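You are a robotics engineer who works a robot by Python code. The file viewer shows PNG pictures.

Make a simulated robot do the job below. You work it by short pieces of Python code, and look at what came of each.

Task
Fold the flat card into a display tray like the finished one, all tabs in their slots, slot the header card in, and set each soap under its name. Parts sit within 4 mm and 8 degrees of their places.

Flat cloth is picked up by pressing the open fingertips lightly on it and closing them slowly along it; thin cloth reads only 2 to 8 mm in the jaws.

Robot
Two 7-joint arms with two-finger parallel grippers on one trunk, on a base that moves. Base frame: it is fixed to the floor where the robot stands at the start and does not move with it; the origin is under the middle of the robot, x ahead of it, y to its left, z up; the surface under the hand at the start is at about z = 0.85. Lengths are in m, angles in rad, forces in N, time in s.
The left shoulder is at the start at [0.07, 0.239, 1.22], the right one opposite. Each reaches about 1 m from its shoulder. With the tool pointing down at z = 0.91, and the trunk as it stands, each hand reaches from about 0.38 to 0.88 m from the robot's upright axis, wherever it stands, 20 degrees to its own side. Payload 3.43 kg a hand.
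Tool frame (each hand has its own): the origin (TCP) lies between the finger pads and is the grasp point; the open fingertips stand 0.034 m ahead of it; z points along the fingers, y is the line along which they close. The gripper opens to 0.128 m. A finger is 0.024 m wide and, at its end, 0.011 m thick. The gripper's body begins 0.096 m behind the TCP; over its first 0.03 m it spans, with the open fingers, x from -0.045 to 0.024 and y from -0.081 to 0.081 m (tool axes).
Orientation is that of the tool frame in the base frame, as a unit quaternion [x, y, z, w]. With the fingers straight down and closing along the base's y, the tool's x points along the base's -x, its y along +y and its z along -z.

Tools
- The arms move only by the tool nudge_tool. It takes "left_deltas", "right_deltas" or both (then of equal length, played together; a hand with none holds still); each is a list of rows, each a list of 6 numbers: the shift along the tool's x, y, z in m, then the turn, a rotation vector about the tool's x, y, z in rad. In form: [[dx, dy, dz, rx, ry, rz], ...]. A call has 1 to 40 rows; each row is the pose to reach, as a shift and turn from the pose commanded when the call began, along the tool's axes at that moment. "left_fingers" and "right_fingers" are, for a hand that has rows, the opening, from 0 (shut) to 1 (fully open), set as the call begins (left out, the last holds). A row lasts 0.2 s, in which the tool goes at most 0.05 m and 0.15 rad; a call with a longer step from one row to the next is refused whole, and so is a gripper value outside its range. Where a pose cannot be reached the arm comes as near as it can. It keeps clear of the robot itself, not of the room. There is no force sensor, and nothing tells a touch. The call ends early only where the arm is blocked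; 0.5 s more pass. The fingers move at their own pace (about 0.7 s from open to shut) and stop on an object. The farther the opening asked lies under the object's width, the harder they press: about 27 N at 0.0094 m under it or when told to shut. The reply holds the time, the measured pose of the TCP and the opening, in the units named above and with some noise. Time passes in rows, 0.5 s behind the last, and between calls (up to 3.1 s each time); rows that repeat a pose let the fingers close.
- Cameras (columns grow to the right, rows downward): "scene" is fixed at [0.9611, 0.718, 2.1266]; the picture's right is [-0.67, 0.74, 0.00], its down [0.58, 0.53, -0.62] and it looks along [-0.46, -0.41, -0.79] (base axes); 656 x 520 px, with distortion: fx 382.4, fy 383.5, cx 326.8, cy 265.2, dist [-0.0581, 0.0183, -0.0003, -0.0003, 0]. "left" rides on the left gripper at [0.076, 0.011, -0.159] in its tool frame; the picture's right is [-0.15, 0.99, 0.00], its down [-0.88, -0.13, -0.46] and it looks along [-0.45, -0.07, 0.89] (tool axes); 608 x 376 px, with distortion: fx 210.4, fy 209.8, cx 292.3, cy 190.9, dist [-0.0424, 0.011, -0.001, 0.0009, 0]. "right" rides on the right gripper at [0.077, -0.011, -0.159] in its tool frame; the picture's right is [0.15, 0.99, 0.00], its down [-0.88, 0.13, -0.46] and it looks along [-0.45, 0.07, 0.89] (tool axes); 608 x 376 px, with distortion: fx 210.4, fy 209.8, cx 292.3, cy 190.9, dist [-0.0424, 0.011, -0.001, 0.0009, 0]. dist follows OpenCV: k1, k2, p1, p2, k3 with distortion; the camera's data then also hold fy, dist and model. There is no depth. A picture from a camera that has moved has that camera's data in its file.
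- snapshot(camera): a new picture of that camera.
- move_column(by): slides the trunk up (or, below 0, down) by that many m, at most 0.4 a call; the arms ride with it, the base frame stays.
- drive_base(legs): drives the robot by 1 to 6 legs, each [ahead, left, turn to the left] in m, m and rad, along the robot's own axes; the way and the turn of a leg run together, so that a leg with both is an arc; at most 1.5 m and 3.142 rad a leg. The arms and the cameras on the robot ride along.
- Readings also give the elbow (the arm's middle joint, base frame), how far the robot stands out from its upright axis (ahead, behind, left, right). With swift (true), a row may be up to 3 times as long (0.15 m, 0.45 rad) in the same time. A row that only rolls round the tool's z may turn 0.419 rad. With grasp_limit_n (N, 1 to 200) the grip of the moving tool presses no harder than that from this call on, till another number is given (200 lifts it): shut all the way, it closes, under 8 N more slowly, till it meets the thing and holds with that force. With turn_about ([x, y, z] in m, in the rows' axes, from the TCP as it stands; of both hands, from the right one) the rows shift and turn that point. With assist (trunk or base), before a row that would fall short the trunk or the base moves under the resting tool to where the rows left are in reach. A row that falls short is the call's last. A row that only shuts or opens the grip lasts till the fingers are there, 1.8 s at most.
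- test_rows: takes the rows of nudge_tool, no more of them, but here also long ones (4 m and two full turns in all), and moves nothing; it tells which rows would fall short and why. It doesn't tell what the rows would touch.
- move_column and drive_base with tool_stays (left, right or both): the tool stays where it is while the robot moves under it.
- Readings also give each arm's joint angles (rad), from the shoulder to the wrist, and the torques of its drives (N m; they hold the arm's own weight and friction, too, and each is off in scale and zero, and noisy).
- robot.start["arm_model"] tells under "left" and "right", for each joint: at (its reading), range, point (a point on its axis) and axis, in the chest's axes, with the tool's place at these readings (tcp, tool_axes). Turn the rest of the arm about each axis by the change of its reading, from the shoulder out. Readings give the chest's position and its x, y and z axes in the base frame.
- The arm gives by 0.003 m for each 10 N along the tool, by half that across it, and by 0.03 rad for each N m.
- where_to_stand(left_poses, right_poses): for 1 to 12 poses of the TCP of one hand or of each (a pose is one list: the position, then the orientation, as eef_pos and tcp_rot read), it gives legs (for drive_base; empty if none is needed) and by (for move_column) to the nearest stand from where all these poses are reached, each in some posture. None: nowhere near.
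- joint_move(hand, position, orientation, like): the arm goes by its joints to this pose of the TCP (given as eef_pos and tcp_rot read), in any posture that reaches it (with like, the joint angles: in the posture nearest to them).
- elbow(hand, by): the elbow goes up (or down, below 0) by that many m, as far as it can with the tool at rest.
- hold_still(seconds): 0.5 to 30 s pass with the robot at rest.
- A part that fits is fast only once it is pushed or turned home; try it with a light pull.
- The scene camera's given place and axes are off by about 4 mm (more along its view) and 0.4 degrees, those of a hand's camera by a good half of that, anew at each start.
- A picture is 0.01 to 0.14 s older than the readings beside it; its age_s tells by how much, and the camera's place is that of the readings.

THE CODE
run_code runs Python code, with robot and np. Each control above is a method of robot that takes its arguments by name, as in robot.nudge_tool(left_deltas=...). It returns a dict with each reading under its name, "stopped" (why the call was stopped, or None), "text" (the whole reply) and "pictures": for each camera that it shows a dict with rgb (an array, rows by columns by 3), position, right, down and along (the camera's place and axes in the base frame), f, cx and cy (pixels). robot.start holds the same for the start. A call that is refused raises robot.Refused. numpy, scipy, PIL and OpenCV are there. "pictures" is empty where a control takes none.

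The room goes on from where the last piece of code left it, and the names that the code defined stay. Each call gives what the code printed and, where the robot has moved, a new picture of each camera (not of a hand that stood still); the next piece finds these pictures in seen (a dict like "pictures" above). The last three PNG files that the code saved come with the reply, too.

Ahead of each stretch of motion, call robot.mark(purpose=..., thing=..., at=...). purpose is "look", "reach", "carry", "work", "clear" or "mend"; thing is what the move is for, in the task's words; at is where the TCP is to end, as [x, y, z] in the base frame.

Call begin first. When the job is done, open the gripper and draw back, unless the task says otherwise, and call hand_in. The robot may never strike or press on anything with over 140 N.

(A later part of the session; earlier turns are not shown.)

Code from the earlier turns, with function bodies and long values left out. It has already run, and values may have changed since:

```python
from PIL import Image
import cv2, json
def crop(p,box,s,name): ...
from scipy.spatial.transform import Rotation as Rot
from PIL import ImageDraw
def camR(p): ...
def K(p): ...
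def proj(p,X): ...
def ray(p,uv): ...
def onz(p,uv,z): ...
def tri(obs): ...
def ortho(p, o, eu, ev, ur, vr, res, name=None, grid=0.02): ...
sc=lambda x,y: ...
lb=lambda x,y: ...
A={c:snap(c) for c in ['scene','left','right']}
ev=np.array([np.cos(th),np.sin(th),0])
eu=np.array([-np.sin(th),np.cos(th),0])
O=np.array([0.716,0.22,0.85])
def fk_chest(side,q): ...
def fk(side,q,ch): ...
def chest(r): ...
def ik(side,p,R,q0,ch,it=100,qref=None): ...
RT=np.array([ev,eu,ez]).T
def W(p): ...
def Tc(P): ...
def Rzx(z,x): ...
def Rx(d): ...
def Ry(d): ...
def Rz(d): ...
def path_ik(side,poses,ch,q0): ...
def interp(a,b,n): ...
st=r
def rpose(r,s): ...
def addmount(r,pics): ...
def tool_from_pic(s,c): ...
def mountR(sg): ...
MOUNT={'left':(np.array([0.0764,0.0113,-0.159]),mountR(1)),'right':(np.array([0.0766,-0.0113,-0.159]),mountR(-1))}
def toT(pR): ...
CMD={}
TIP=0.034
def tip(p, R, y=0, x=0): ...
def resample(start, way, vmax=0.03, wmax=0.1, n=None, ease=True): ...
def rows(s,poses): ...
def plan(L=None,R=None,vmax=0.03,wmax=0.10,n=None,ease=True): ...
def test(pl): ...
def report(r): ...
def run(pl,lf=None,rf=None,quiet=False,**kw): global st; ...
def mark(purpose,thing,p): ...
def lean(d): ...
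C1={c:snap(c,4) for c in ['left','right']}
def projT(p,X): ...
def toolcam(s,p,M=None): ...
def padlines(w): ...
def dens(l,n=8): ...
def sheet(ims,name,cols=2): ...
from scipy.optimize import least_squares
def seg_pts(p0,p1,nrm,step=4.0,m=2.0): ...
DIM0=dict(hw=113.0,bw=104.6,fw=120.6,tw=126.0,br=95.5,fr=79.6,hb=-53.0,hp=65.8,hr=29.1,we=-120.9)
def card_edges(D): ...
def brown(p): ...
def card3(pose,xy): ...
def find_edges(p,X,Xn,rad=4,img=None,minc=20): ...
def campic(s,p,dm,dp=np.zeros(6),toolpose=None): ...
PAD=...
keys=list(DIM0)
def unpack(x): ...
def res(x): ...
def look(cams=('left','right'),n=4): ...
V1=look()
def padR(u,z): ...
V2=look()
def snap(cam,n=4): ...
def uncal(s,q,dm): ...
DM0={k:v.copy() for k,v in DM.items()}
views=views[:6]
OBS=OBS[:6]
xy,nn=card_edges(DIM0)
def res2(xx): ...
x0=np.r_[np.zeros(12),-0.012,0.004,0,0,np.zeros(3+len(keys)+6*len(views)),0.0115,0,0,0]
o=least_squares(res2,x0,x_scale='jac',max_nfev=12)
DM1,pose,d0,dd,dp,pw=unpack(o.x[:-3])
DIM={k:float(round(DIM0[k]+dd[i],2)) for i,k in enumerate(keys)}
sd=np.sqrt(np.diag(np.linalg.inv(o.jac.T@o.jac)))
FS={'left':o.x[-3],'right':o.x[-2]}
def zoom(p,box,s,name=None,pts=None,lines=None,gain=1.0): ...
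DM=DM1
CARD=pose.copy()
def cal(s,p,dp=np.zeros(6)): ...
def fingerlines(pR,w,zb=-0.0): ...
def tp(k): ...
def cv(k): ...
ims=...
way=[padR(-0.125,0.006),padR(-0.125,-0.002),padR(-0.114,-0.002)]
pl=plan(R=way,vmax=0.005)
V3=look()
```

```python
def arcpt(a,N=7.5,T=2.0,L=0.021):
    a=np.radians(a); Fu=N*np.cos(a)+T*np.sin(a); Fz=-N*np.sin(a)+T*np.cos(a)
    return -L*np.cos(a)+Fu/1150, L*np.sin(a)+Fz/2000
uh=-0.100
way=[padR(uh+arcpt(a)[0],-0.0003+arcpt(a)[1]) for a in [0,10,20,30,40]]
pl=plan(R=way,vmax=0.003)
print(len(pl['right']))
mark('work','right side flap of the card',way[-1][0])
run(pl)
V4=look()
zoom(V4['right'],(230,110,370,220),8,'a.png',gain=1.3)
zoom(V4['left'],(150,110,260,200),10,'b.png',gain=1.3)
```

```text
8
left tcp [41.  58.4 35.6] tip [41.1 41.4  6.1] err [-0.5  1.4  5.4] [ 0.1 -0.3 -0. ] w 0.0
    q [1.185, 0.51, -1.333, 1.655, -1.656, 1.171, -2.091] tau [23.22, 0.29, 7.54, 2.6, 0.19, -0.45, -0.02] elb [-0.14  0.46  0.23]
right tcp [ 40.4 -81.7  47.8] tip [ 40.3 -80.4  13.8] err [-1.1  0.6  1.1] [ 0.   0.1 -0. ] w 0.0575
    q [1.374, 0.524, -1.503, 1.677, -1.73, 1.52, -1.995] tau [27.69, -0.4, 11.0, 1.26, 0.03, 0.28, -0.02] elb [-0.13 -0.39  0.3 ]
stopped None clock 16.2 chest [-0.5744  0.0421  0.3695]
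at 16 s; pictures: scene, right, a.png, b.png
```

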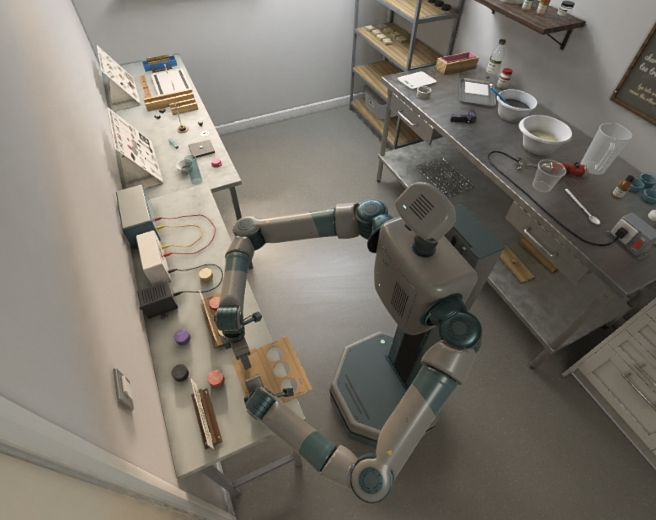

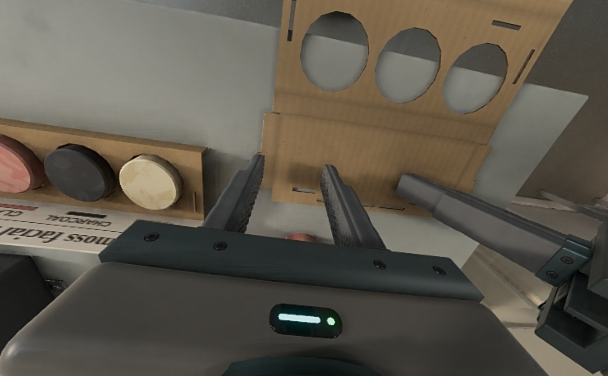

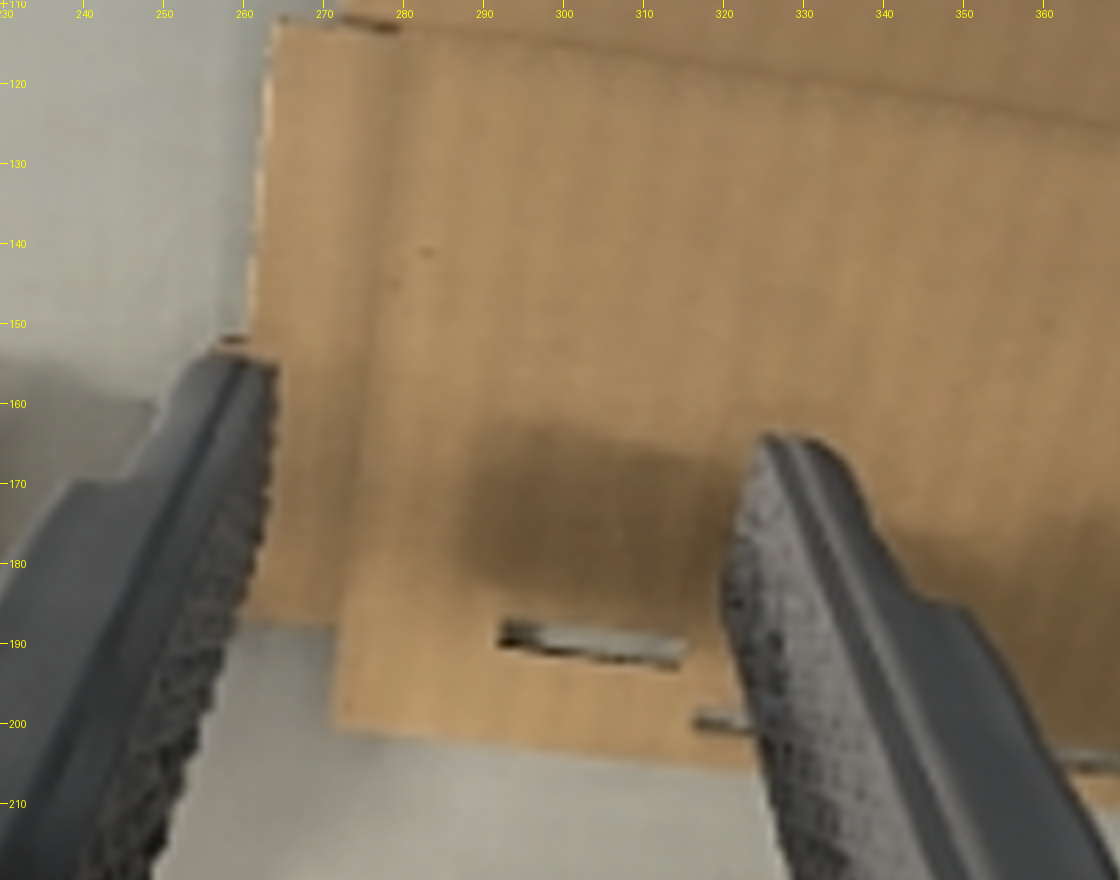

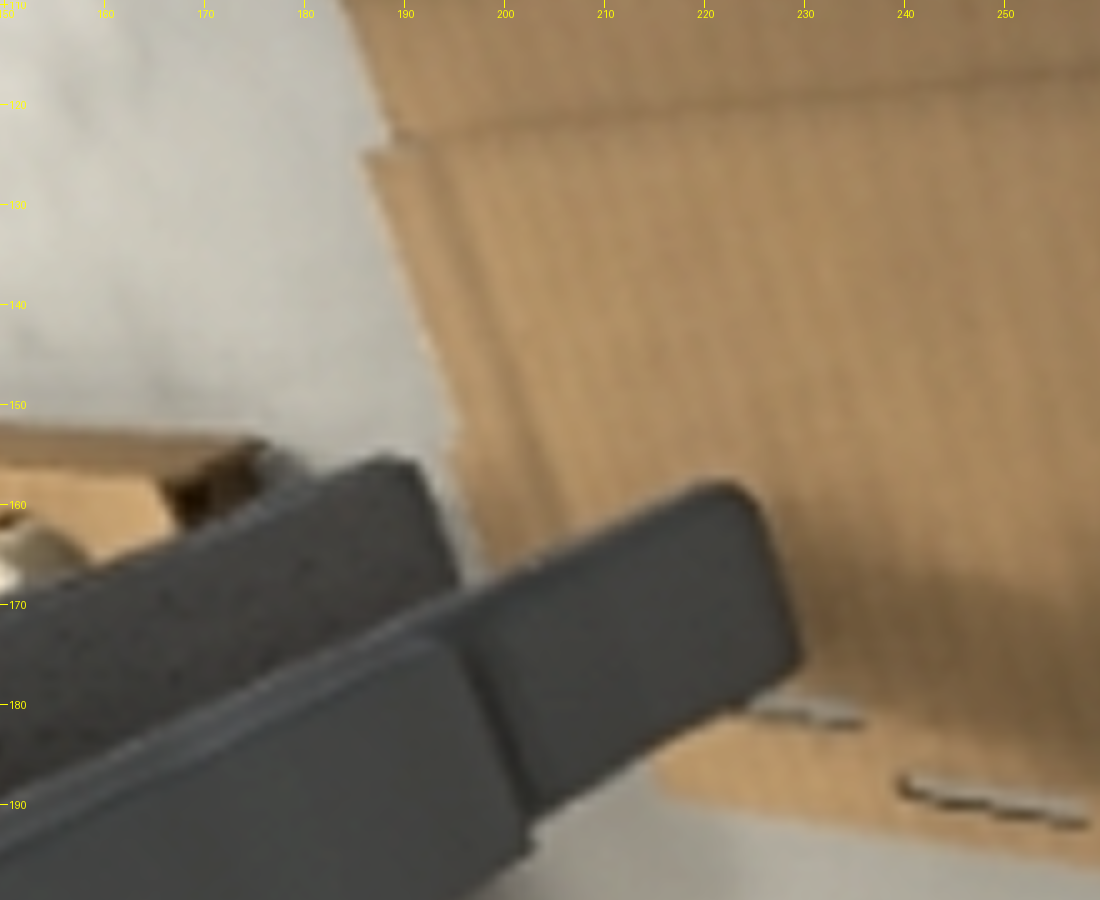

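```python
def chT(): 
    c,C=chest(st); return Tc(c),RT.T@C
def box_pts(lo,hi,step=0.012):
    ax=[np.linspace(a,b,max(2,int(np.ceil((b-a)/step))+1)) for a,b in zip(lo,hi)]
    G=np.stack(np.meshgrid(*ax,indexing='ij'),-1)
    m=np.zeros(G.shape[:3],bool); m[[0,-1]]=True; m[:,[0,-1]]=True; m[:,:,[0,-1]]=True
    return G[m]
def hand_boxes(s,w):
    g=1 if s=='left' else -1
    B_={'body':([-0.045,-0.081,-0.126],[0.024,0.081,-0.096]),'housing':([-0.048,-0.078,-0.19],[0.034,0.078,-0.126]),
        'cam':([0.03,g*0.011-0.028,-0.2],[0.1,g*0.011+0.028,-0.148]),'wrist':([-0.048,-0.048,-0.29],[0.048,0.048,-0.19])}
    for k in (1,-1):
        B_['tip%d'%k]=([-0.012,min(k*w/2,k*(w/2+0.011)),-0.004],[0.012,max(k*w/2,k*(w/2+0.011)),TIP])
        B_['fin%d'%k]=([-0.014,min(k*w/2,k*(w/2+0.018)),-0.096],[0.014,max(k*w/2,k*(w/2+0.018)),-0.004])
    return B_
def sd_box(X,lo,hi):
    c=(np.array(lo)+hi)/2;h=(np.array(hi)-lo)/2;q=np.abs(X-c)-h
    return np.linalg.norm(np.maximum(q,0),axis=1)+np.minimum(q.max(1),0)
OBST={'table':([-0.075,-1.5,-0.06],[0.35,0.196,0.0003]),'wall':([0.35,-2,-1],[0.6,2,1.5]),'fin_tray':([0.024,-0.405,0],[0.128,-0.17,0.021]),
 'fin_soaps':([0.034,-0.38,0],[0.098,-0.19,0.036]),'fin_header':([0.103,-0.405,0],[0.115,-0.17,0.115]),
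 'holder':([0.188,-0.05,0],[0.248,0.148,0.03]),'header':([0.21,-0.065,0],[0.24,0.165,0.125]),
 'clay':([0.12,-0.09,0],[0.182,-0.028,0.034]),'char':([0.23,-0.165,0],[0.29,-0.10,0.034]),'lav':([0.19,-0.30,0],[0.25,-0.235,0.034]),'oat':([0.035,-0.545,0],[0.095,-0.48,0.034]),'psu':([0.2,-0.9,0],[0.35,-0.39,0.14])}
def clearance(pl,w,skip=(),thr=0.03):
    n=len(next(iter(pl.values()))); best={}
    for i in range(n):
        P={s:(pl[s][i] if s in pl else CMD[s]) for s in ['left','right']}
        pts={s:{k:P[s][0]+box_pts(*b)@P[s][1].T for k,b in hand_boxes(s,w[s]).items()} for s in P}
        for s in pl:
            for k,X in pts[s].items():
                for o,b in OBST.items():
                    if o in skip: continue
                    d=sd_box(X,*b).min(); key=(s,k.rstrip('-1'),o)
                    if d<best.get(key,(thr,))[0]: best[key]=(d,i)
        XL=np.vstack(list(pts['left'].values())); Xr=(XL-P['right'][0])@P['right'][1]
        for k,b in hand_boxes('right',w['right']).items():
            d=sd_box(Xr,*b).min(); key=('hands',k.rstrip('-1'),'')
            if d<best.get(key,(thr+0.01,))[0]: best[key]=(d,i)
    for k,v in sorted(best.items(),key=lambda kv:kv[1][0]): print('  clear',k,round(v[0]*1000,1),'row',v[1])
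def track(s,poses,q0=None,every=None):
    o=path_ik(s,poses,chT(),q0 if q0 is not None else st[s+'_joint angles'])
    for i in (range(0,len(o),every) if every else []): print('   ',s,i,o[i][0].round(2),round(o[i][1],4),fk(s,o[i][0],chT())[2][3].round(2))
    print('   ',s,'end',o[-1][0].round(2),round(max(x[1] for x in o),4),fk(s,o[-1][0],chT())[2][3].round(2)); return o
Lpre=tip([-0.108,0.135,0.001],lean(90)); Lgrip=tip([-0.108,0.085,0.001],lean(90))
Rwait=tip([0.03,-0.10,0.125],lean(-75))
pl=plan(L=[tip([0.03,0.06,0.04],lean(36)),tip([-0.06,0.125,0.055],lean(70)),tip([-0.105,0.138,0.02],lean(87)),Lpre],R=[tip([0.04,-0.085,0.06],lean(-10)),Rwait],vmax=0.025,wmax=0.09)
print(len(pl['left'])); test(pl); clearance(pl,{'left':0.04,'right':0.04})
track('left',pl['left']); track('right',pl['right'])
```

```text
20
every row is in reach
  clear ('left', 'tip', 'table') -13.0 row 0
  clear ('left', 'fin', 'table') 5.4 row 14
  clear ('right', 'tip', 'table') 13.7 row 0
  clear ('right', 'housing', 'fin_header') 23.0 row 14
  clear ('right', 'body', 'fin_header') 24.4 row 12
    left end [ 0.08  0.32 -0.02  1.7  -1.26  1.51 -2.95] 0.0 [-0.44  0.41 -0.03]
    right end [ 0.59  0.59 -0.32  1.57 -1.2   1.42 -2.68] 0.0 [-0.28 -0.43  0.09]
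at 16 s; pictures: scene
```

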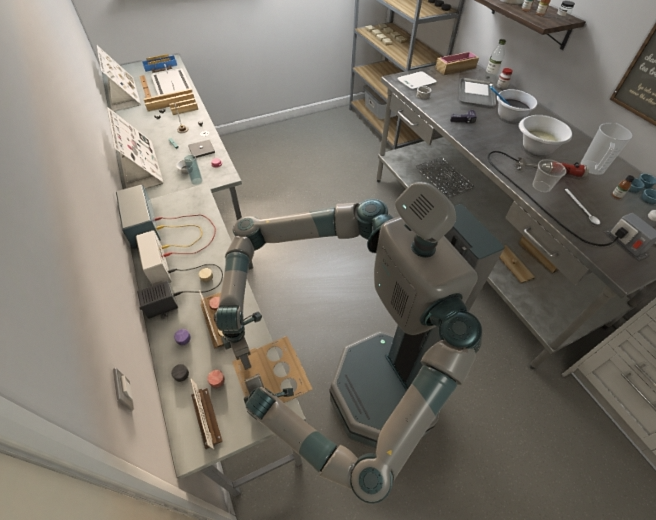

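```python
pl=plan(L=[tip([0.038,0.043,0.02],lean(31)),tip([0.0,0.075,0.055],lean(45))],R=[tip([0.04,-0.085,0.06],lean(-10)),tip([0.035,-0.09,0.085],lean(-30))],vmax=0.025,wmax=0.09)
mark('reach','flat card (edge of its deck)',Lgrip[0])
run(pl,quiet=True)
pl=plan(L=[tip([-0.075,0.13,0.06],lean(72)),tip([-0.108,0.138,0.03],lean(87)),Lpre],R=[tip([0.02,-0.10,0.125],lean(-75))],vmax=0.025,wmax=0.09)
clearance(pl,{'left':0.036,'right':0.04})
run(pl,lf=0.036,rf=0.04)
V=look()
zoom(V['left'],(150,60,450,260),4,'a.png',gain=1.3)
```

```text
clear ('left', 'fin', 'table') 13.7 row 8
  clear ('left', 'tip', 'table') 15.3 row 8
left tcp [-108.   170.8    0.7] tip [-107.9  136.8    0.8] err [-0.   1.8 -0.3] [-0.1  0.1  0.2] w 0.036
    q [0.082, 0.456, -0.171, 1.709, -1.129, 1.353, -3.009] tau [13.43, 8.44, 5.8, 8.61, 1.29, -0.49, 0.06] elb [-0.45  0.46 -0.01]
right tcp [  20.  -133.3  134.9] tip [  20.  -100.5  126. ] err [-0.  -0.5  1.1] [-0.1  0.2 -0.1] w 0.0399
    q [0.81, 0.878, -0.867, 1.621, -0.806, 1.068, -2.889] tau [20.25, 9.19, 10.26, 3.59, 0.83, 0.11, 0.02] elb [-0.28 -0.51  0.18]
stopped None clock 21.5 chest [-0.5764  0.0413  0.3702]
at 22 s; pictures: scene, right, left, a.png
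```

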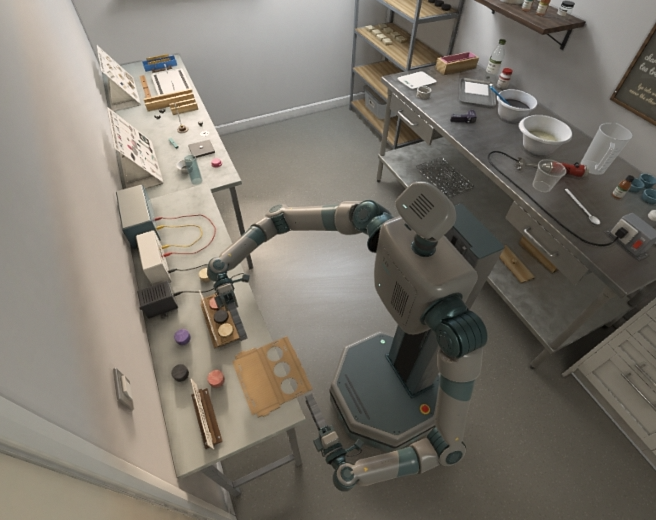

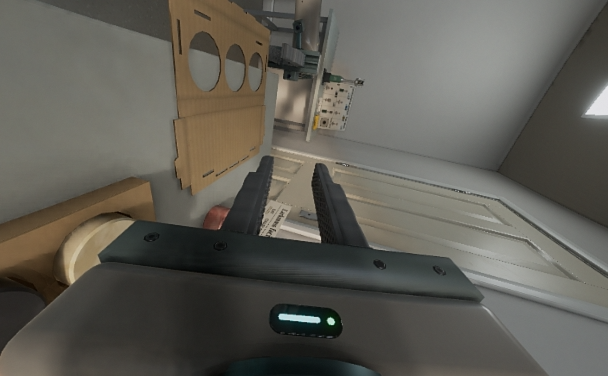

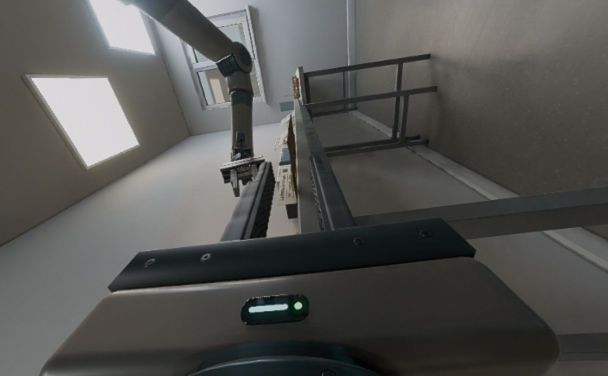

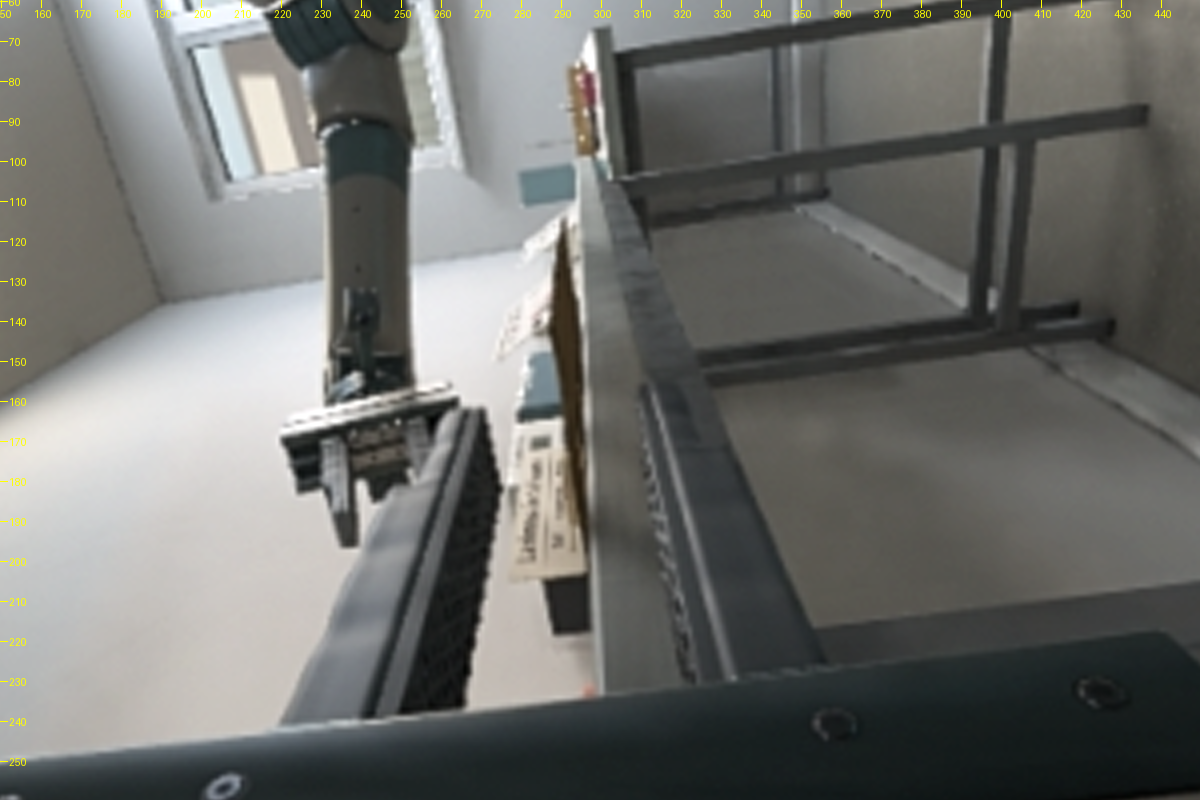

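```python
def fitcard(c,pose0,sel=None,fixz=True,rads=(4,2.5)):
    xy,nn=card_edges(DIM)
    if sel is not None: m=sel(xy); xy=xy[m]; nn=nn[m]
    pose=np.array(pose0,float)
    for rad in rads:
        e=find_edges(c,card3(pose,xy),card3(pose,xy+nn*0.001),rad); idx=e[:,0].astype(int)
        f=lambda x:np.r_[((projT(c,card3(x,xy[idx]))-e[:,1:3])*e[:,3:5]).sum(1),(x[3]-pose0[3])*(1e4 if fixz else 0)]
        o=least_squares(f,pose,loss='soft_l1',f_scale=0.3); pose=o.x
    print('fit',len(e),pose,np.median(np.abs(o.fun))); return pose
fitcard(V['right'],CARD); fitcard(V4['right'],CARD)
pl=plan(L=[Lgrip],vmax=0.02)
clearance(pl,{'left':0.036,'right':0.04})
test({'left':[Lgrip,(Lgrip[0]+[0,0.01,0.03],Lgrip[1]),(Lgrip[0]+[-0.01,0.095,0.11],Lgrip[1]),(Lgrip[0]+[0,0.095,0.0],Lgrip[1])]})
run(pl,quiet=True)
run({'left':[CMD['left']]},lf=0.0)
```

```text
fit 287 [-0.0108  0.0072  0.0105  0.0018] 0.16504434932280443
fit 226 [-0.0101  0.0056  0.004   0.002 ] 0.11944970089634398
  clear ('left', 'fin', 'table') 19.0 row 0
  clear ('left', 'body', 'table') 19.0 row 4
  clear ('left', 'tip', 'table') 21.0 row 0
every row is in reach
left tcp [-108.5  118.9    2. ] tip [-108.5   84.9    2. ] err [-0.5 -0.1  1. ] [-0.   0.2  0.1] w 0.0016
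    q [0.098, 0.396, -0.236, 1.747, -1.206, 1.283, -2.967] tau [13.99, 6.3, 6.29, 8.65, 1.29, -0.45, 0.01] elb [-0.44  0.44 -0.02]
right tcp [  20.  -133.6  134.9] tip [  20.  -100.8  126. ] err [ 0.  -0.8  1.1] [-0.1  0.2 -0.1] w 0.0399
    q [0.812, 0.878, -0.867, 1.621, -0.806, 1.068, -2.887] tau [20.48, 10.75, 10.64, 3.12, 0.87, 0.05, 0.08] elb [-0.28 -0.51  0.18]
stopped None clock 23.5 chest [-0.5765  0.041   0.3702]
at 24 s; pictures: scene, left
```

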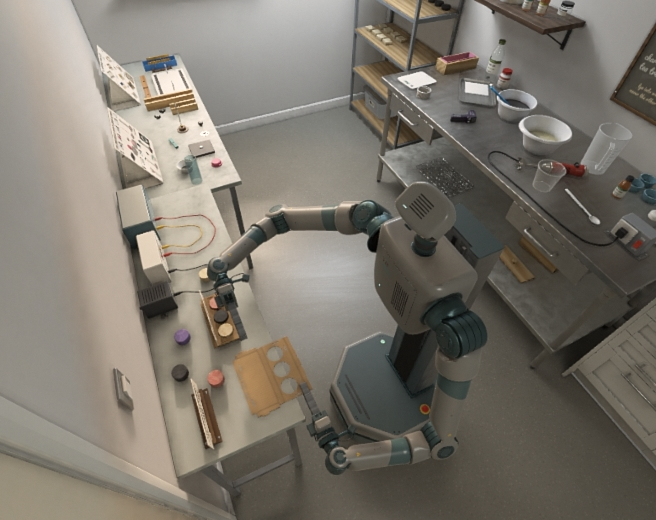

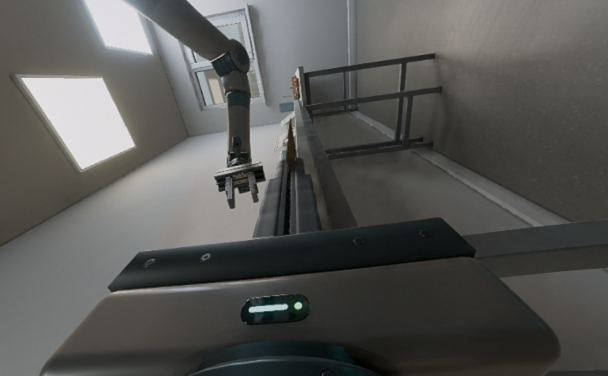

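```python
G0=CMD['left']
pl=plan(L=[(G0[0]+[0,0.005,0.015],G0[1]),(G0[0]+[0,0.035,0.045],G0[1])],vmax=0.012)
mark('carry','flat card',G0[0]+[-0.01,0.09,0.10])
run(pl)
V=look()
zoom(V['right'],(150,0,350,230),4.5,'a.png',gain=1.3)
zoom(V['left'],(230,90,370,250),6,'b.png',gain=1.5)
```

```text
left tcp [-108.   153.6   46.6] tip [-107.9  119.6   46.7] err [-0.  -0.4  0.6] [-0.1 -0.2  0.1] w 0.0017
    q [0.105, 0.468, -0.178, 1.831, -1.148, 1.293, -2.883] tau [14.54, 7.72, 6.73, 7.72, 1.43, -0.46, -0.07] elb [-0.43  0.47 -0.01]
right tcp [  20.  -133.4  134.9] tip [  20.  -100.6  126. ] err [ 0.  -0.6  1.1] [-0.1  0.2 -0.1] w 0.0399
    q [0.812, 0.878, -0.867, 1.621, -0.806, 1.068, -2.887] tau [20.68, 9.63, 9.86, 3.6, 0.94, -0.06, 0.07] elb [-0.28 -0.51  0.18]
stopped None clock 25.5 chest [-0.5764  0.0413  0.3702]
at 25 s; pictures: scene, left, a.png, b.png
```

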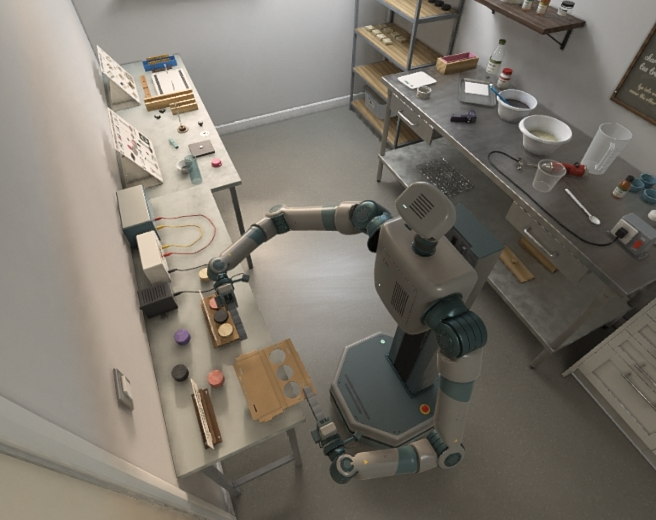

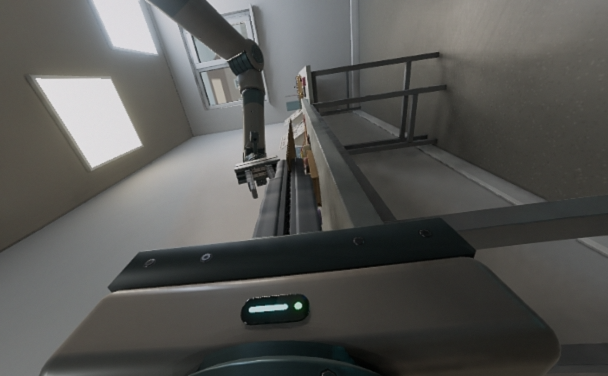

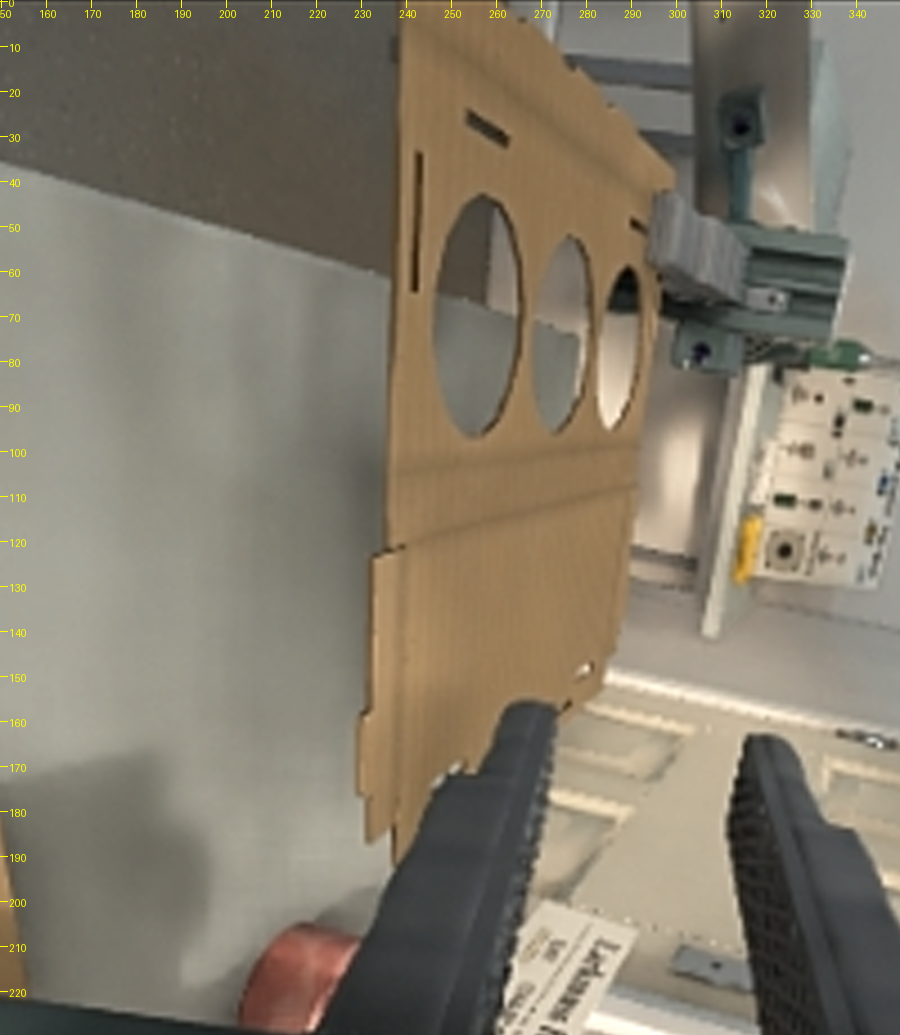

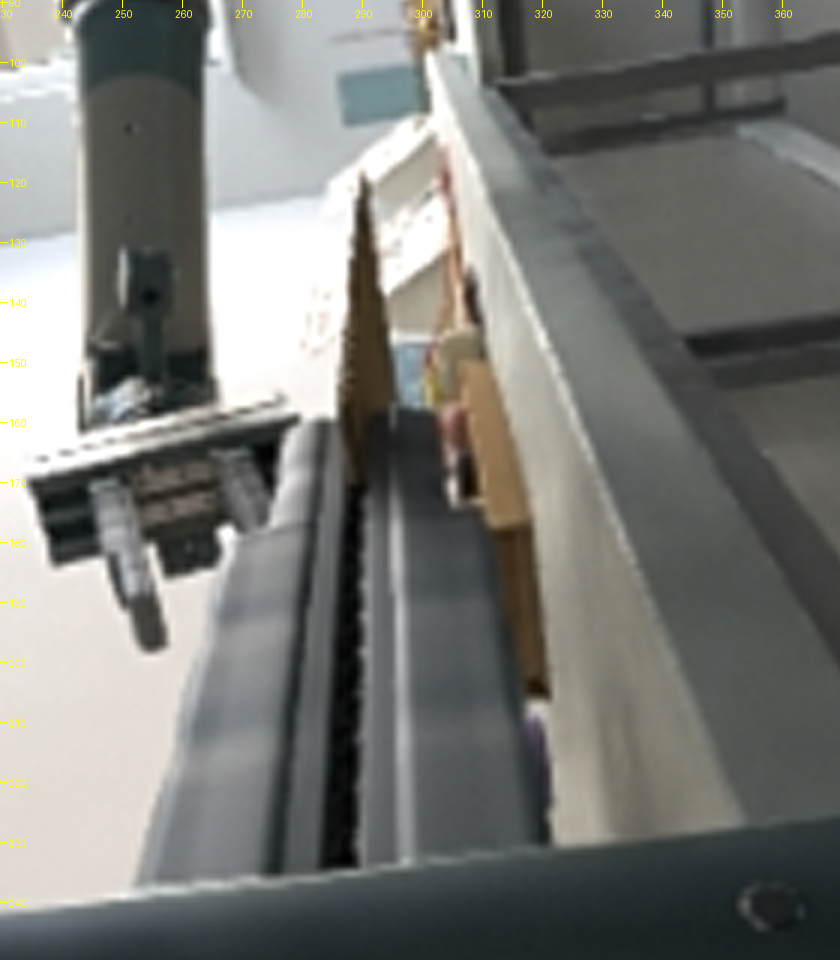

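```python
Lair=(G0[0]+[-0.02,0.09,0.12],G0[1])
pl=plan(L=[Lair],R=[tip([0.022,-0.075,0.122],lean(-82)),tip([0.022,-0.05,0.119],lean(-83))],vmax=0.018)
clearance(pl,{'left':0.002,'right':0.04}); test(pl)
run(pl)
V=look()
zoom(V['right'],(220,40,380,230),5.5,'a.png',gain=1.3)
```

```text
clear ('right', 'body', 'fin_soaps') 18.5 row 7
  clear ('right', 'housing', 'fin_soaps') 25.1 row 7
every row is in reach
left tcp [-128.5  210.6  120.8] tip [-128.4  176.6  120.9] err [-0.5  1.6 -0.2] [-0.1 -0.2  0.1] w 0.0017
    q [0.084, 0.593, -0.052, 1.979, -1.03, 1.302, -2.744] tau [13.96, 10.76, 7.74, 7.12, 1.42, -0.58, 0.05] elb [-0.45  0.52  0.02]
right tcp [ 22.8 -84.3 122.7] tip [ 22.8 -50.5 118.5] err [ 0.8 -0.5 -0.4] [-0.1 -0.1  0.1] w 0.0399
    q [0.682, 0.728, -0.724, 1.595, -0.846, 1.065, -2.909] tau [20.75, 8.96, 8.86, 5.32, 0.92, 0.08, 0.13] elb [-0.28 -0.47  0.13]
stopped None clock 27.5 chest [-0.5764  0.0417  0.3698]
at 28 s; pictures: scene, right, left, a.png
```

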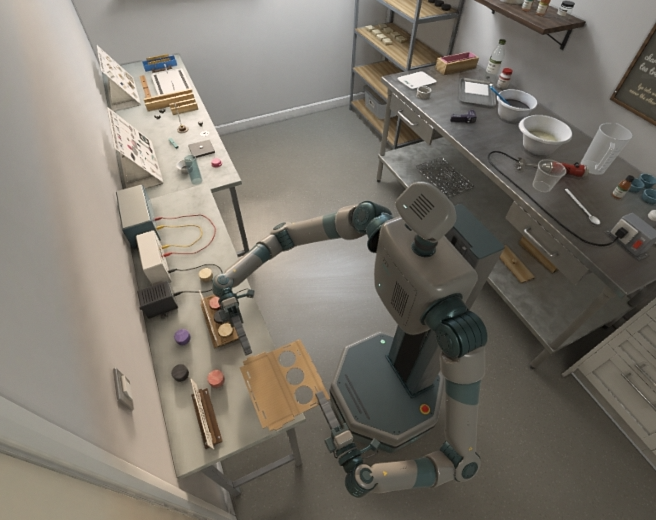

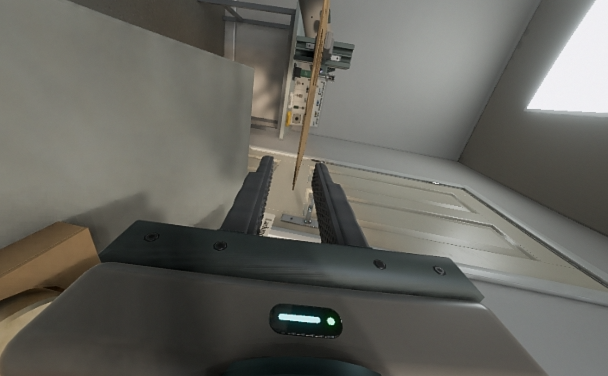

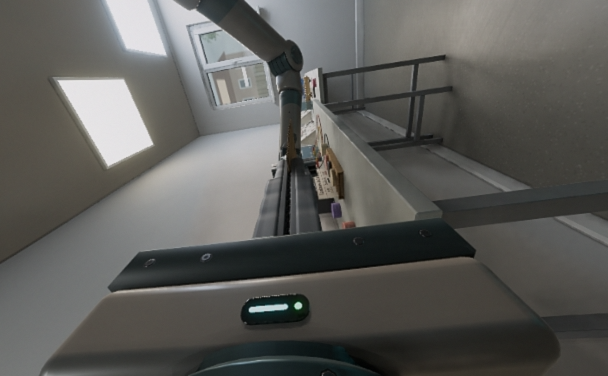

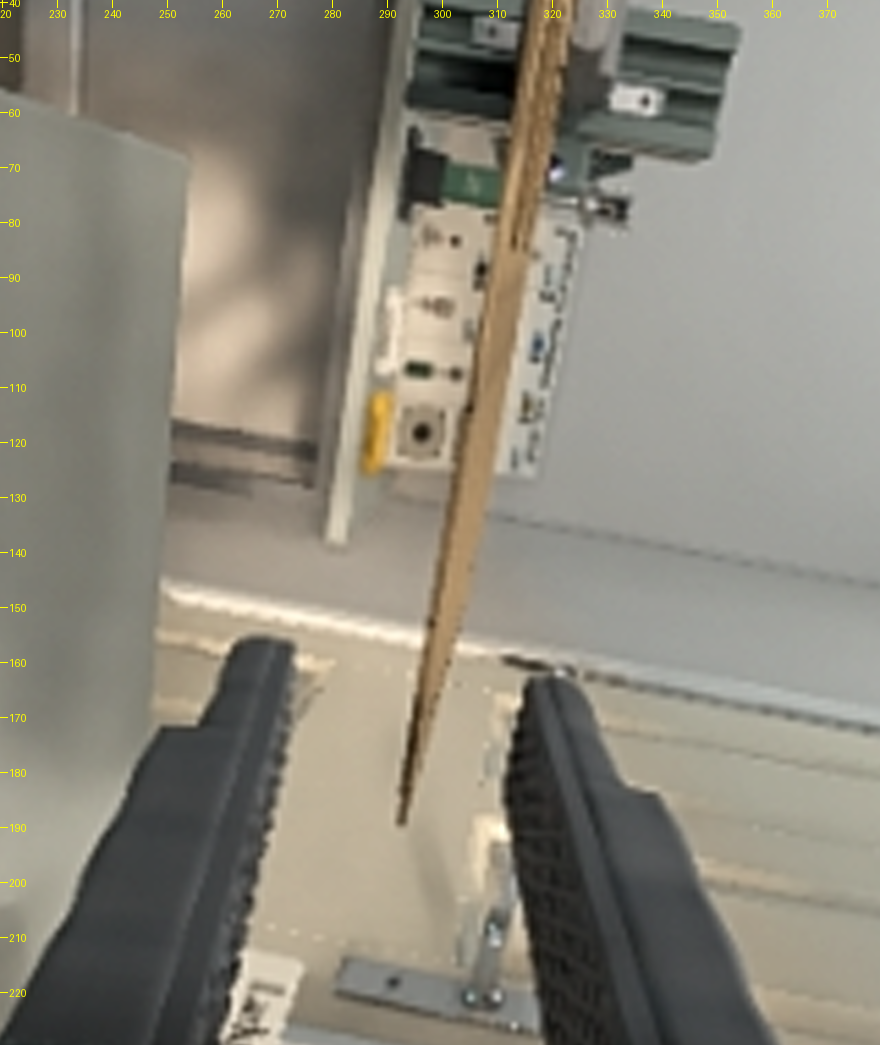

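```python
def onplane(c,uv,axis,val):
    d=ray(c,uv)@RT; o=Tc(c['position']); t=(val-o[axis])/d[:,axis]; return o+d*t[:,None]
print(onplane(V['right'],[(298,151),(296,163),(294.3,175)],1,-0.0295))
print(onplane(V['right'],[(292.7,189.5)],1,-0.0085),V['right']['tool'][0])
# hinged model, mid-plane hinges, mm
GEO=dict(fw=17.5,dk=88.3,bwall=15.3,btab=17.8,bw=104.9,hw=113.2,fl=15.9,ft=21.2,br=95.8,fr=79.8)
def frames(x):
    p=np.array(x[:3]); R=Rot.from_rotvec(x[3:6]).as_matrix(); t1,t2,t3,tl,tr=x[6:11]; G=GEO
    F={'base':(p,R)}
    R1=R@Ry(t1); F['front']=(p,R1)
    p2=p+R1@[-G['fw']/1000,0,0]; R2=R1@Ry(t2); F['deck']=(p2,R2)
    p3=p2+R2@[-G['dk']/1000,0,0]; F['back']=(p3,R2@Ry(t3))
    F['L']=(p+R@[0,G['bw']/1000,0],R@Rx(tl)); F['R']=(p+R@[0,-G['bw']/1000,0],R@Rx(-tr))
    return F
def rect(a,b,c,d): return [(a,c),(b,c),(b,d),(a,d),(a,c)]
def outlines():
    G=GEO; hw=G['hw']
    Ol={'base':[rect(0,G['br'],-G['bw'],G['bw'])]+[rect(86.4,89.8,c-16,c+16) for c in(-37.5,0,37.5)]+[rect(76.2,79.6,c-13,c+13) for c in(-70,70)],
    'front':[rect(-G['fw'],0,-hw,hw)],
    'deck':[rect(-G['dk'],0,-hw,hw)]+[[(-35.8+29*np.cos(a),k*66+29*np.sin(a)) for a in np.linspace(0,2*np.pi,25)] for k in(-1,0,1)]+[rect(-66,-39,c-1.7,c+1.7) for c in(-105.1,105.1)]+[rect(-79.3,-76,c-13,c+13) for c in(-70,70)]}
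    bk=[(0,-hw),(-G['bwall'],-hw)]
    for c in(-37.5,0,37.5): bk+=[(-G['bwall'],c-15),(-G['btab'],c-14),(-G['btab'],c+14),(-G['bwall'],c+15)]
    Ol['back']=[bk+[(-G['bwall'],hw),(0,hw)]]
    for k,g in(('L',1),('R',-1)):
        Ol[k]=[[(b,g*a) for b,a in [(1.3,0),(1.3,G['fl']),(40.3,G['fl']),(40.3,G['ft']-1.5),(42,G['ft']),(63,G['ft']),(64.7,G['ft']-1.5),(64.7,G['fl']),(G['fr'],G['fl']),(G['fr'],0)]]]
    return Ol
def P3(F,k,l,z=0):
    l=np.array(l,float); return F[k][0]+np.c_[l,np.full(len(l),z)]/1000@F[k][1].T
def model_lines(x,parts=None,z=0):
    F=frames(x); return [dens(P3(F,k,l,z),4) for k,ls in outlines().items() if parts is None or k in parts for l in ls]
def overlay(c,x,box,s,name=None,parts=None,gain=1.3,z=0,extra=[]):
    return zoom(c,box,s,name,lines=[projT(c,l) for l in model_lines(x,parts,z)+extra],gain=gain)
X=np.array([-0.0305,0.0965,0.1215,0,0,0.005,0,0,0,0,0])
overlay(V['right'],X,(220,0,380,200),5.5,'a.png')
```

```text
[[ 0.0086 -0.0295  0.1214]
 [ 0.022  -0.0295  0.1214]
 [ 0.0362 -0.0295  0.1218]]
[[ 0.0648 -0.0085  0.1218]] [ 0.0225 -0.0831  0.1245]
at 28 s; pictures: a.png
```

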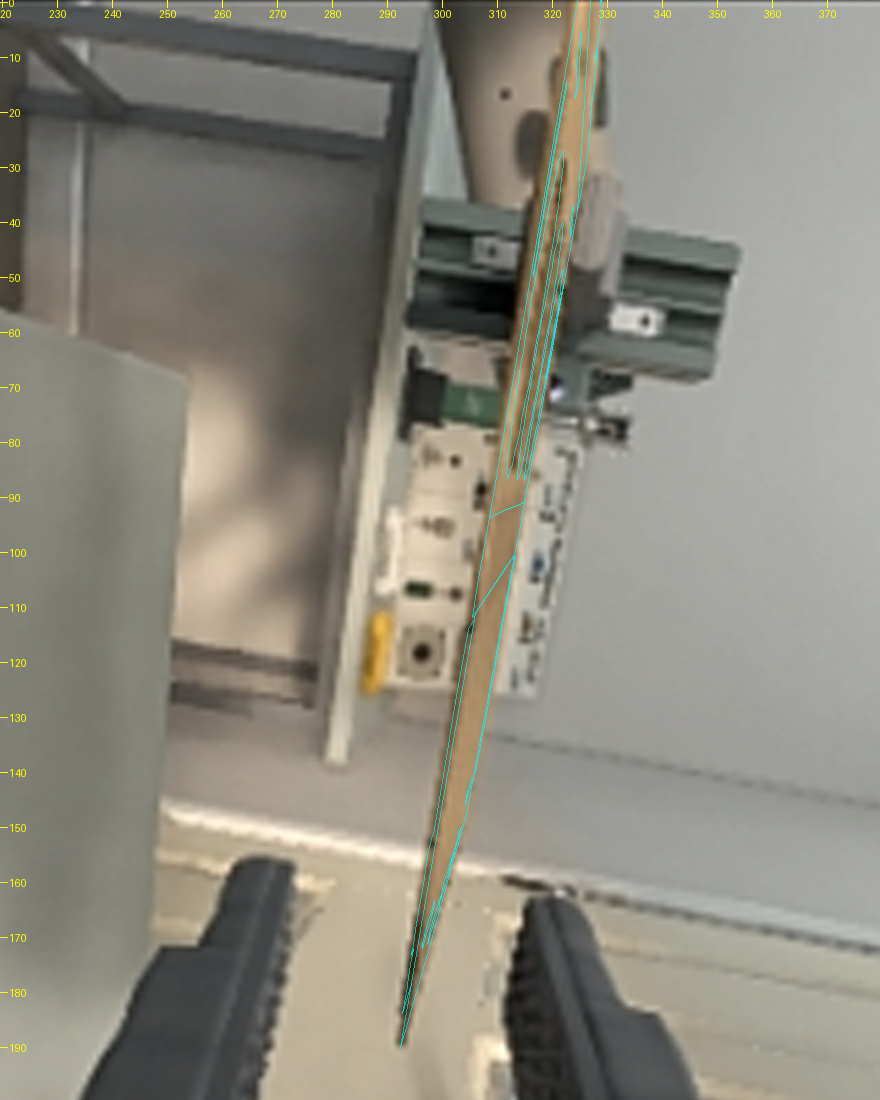

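```python
ortho(cv(4),O+[0,0,0.0003],-eu,-ev,(-0.25,-0.1),(-0.13,0.1),0.0003,'a.png',0.01)
H=np.array([0.022,-0.0085,0.1203])
def pinch(side,H,a,d=0.007):
    g=1 if side=='left' else -1
    return tip(np.array(H)+d*np.array([0,g*np.cos(np.radians(a)),np.sin(np.radians(a))]),lean(g*(90-a)))
pl=plan(R=[pinch('right',H,6)],vmax=0.015)
mark('reach','right side flap of the card',pl['right'][-1][0])
run(pl,rf=0.02,quiet=True)
run({'right':[CMD['right']]},rf=0.0)
V=look()
overlay(V['right'],X,(240,60,360,200),7,'b.png',parts=['R'])
```

```text
left tcp [-128.3  210.8  121.1] tip [-128.2  176.8  121.3] err [-0.3  1.8  0.1] [-0.3 -0.2  0.1] w 0.0017
    q [0.084, 0.592, -0.051, 1.979, -1.03, 1.3, -2.745] tau [11.66, 10.17, 7.8, 7.38, 1.31, -0.69, -0.01] elb [-0.45  0.52  0.02]
right tcp [ 22.8 -48.9 124.8] tip [ 22.7 -15.1 121.3] err [0.8 0.3 0.2] [0.1 0.2 0.1] w 0.0011
    q [0.686, 0.679, -0.744, 1.616, -0.878, 1.012, -2.878] tau [21.68, 7.66, 8.87, 4.71, 0.84, -0.1, 0.09] elb [-0.27 -0.45  0.12]
stopped None clock 29.5 chest [-0.5756  0.0428  0.3692]
at 29 s; pictures: scene, right, a.png, b.png
```

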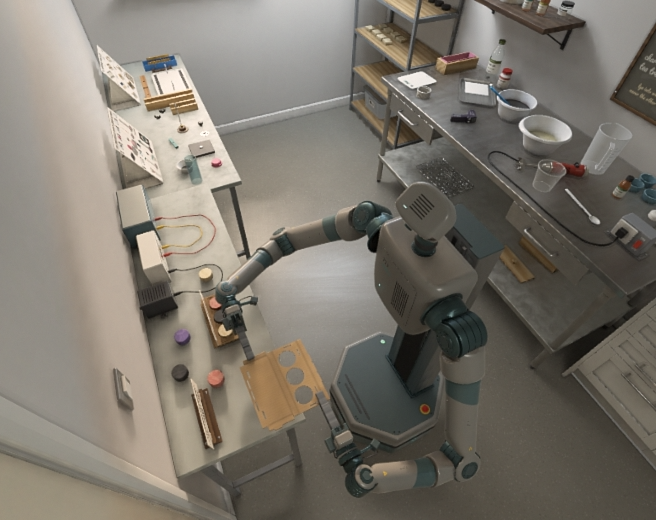

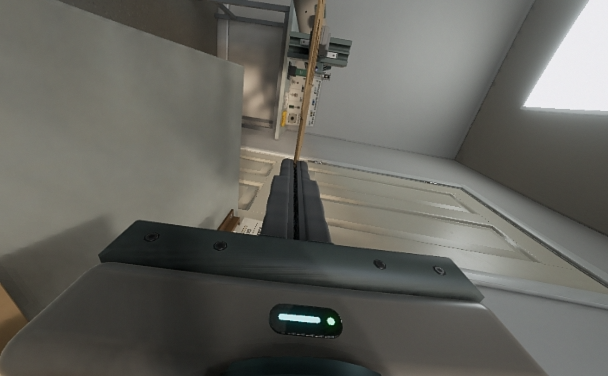

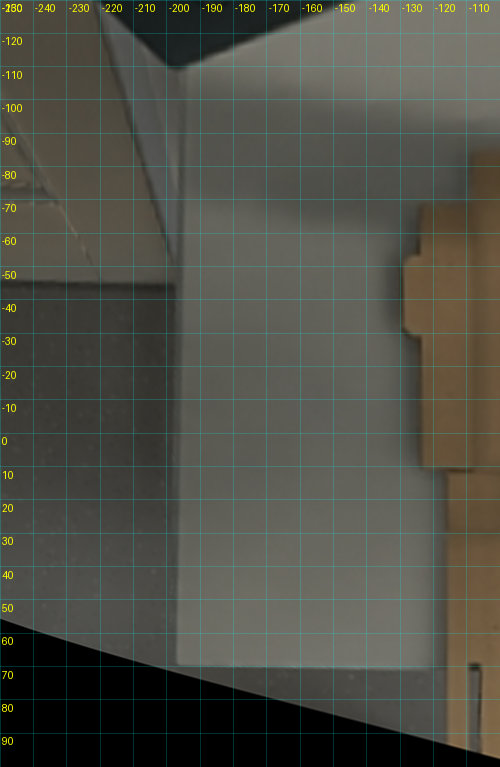

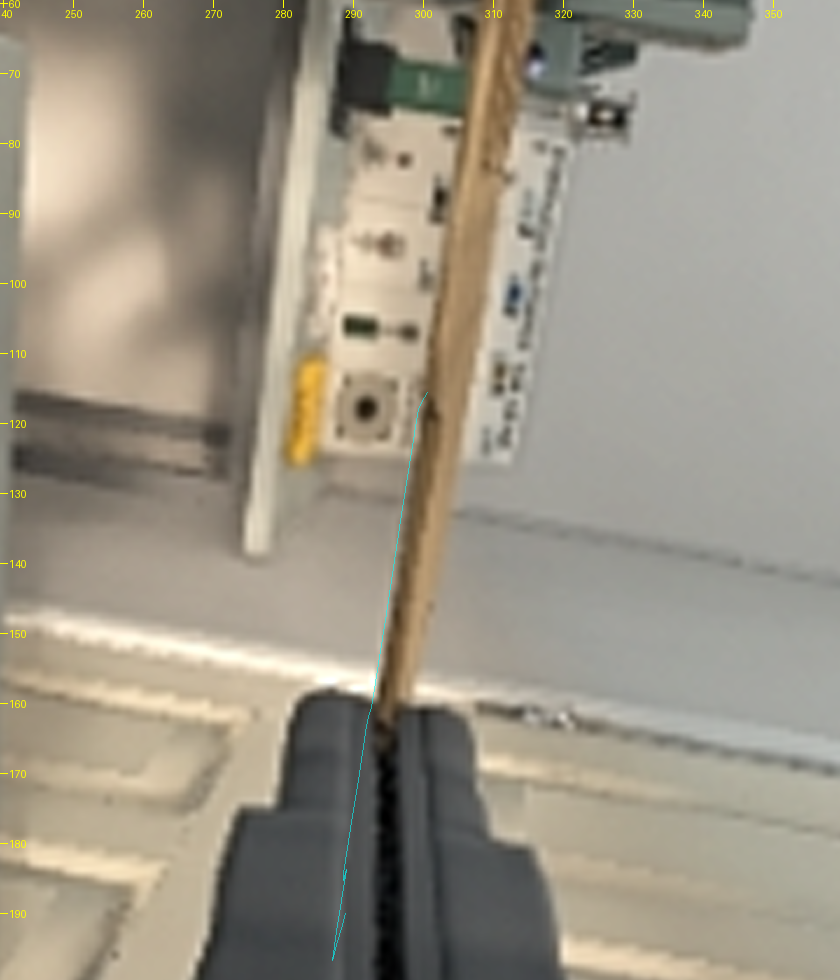

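```python
def sm(t): t=np.clip(t,0,1); return t*t*(3-2*t)
n=20; PL=[];PR=[]
for t in np.linspace(0,1,n+1)[1:]:
    sh=np.array([0.02,0,-0.12])*sm((t-0.25)/0.75)
    PL.append((Lair[0]+sh,Lair[1])); PR.append(pinch('right',H+sh,6+84*sm(t/0.85)))
pl={'left':PL,'right':PR}
clearance(pl,{'left':0.002,'right':0.002}); test(pl)
mark('work','right side flap of the card',PR[-1][0])
run(pl)
H=H+[0.02,0,-0.12]
V=look()
X=np.array([-0.0105,0.0965,0.0011,0,0,0.005,0,0,0,0,np.pi/2*57.3])
overlay(V['right'],X,(240,0,560,240),3.7,'a.png')
zoom(V['right'],(260,90,340,200),9,'b.png',gain=1.3)
zoom(V['left'],(240,100,360,240),7,'c.png',gain=1.5)
```

```text
clear ('right', 'tip', 'table') 7.0 row 19
  clear ('left', 'tip', 'table') 21.0 row 19
  clear ('right', 'body', 'fin_soaps') 24.5 row 0
  clear ('left', 'fin', 'table') 25.5 row 19
  clear ('right', 'housing', 'fin_soaps') 27.5 row 0
every row is in reach
left tcp [-107.4  210.5    0.7] tip [-107.2  176.5    0.7] err [ 0.6  1.5 -0.3] [-0.1 -0.1  0.2] w 0.0017
    q [0.068, 0.452, -0.061, 1.676, -1.126, 1.464, -3.011] tau [13.43, 8.25, 5.72, 7.48, 1.13, -0.56, 0.01] elb [-0.45  0.47 -0.01]
right tcp [40.6 -8.  43.4] tip [40.8 -8.2  9.4] err [-1.4  0.5  2.1] [-0.4 -0.2  0.2] w 0.0011
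    q [1.368, 0.347, -1.508, 1.592, -1.772, 1.571, -1.911] tau [25.34, -1.58, 10.22, 1.17, 0.21, -0.28, -0.02] elb [-0.1  -0.31  0.29]
stopped None clock 33.9 chest [-0.5757  0.0434  0.3695]
at 34 s; pictures: scene, right, left, a.png, b.png, c.png
```

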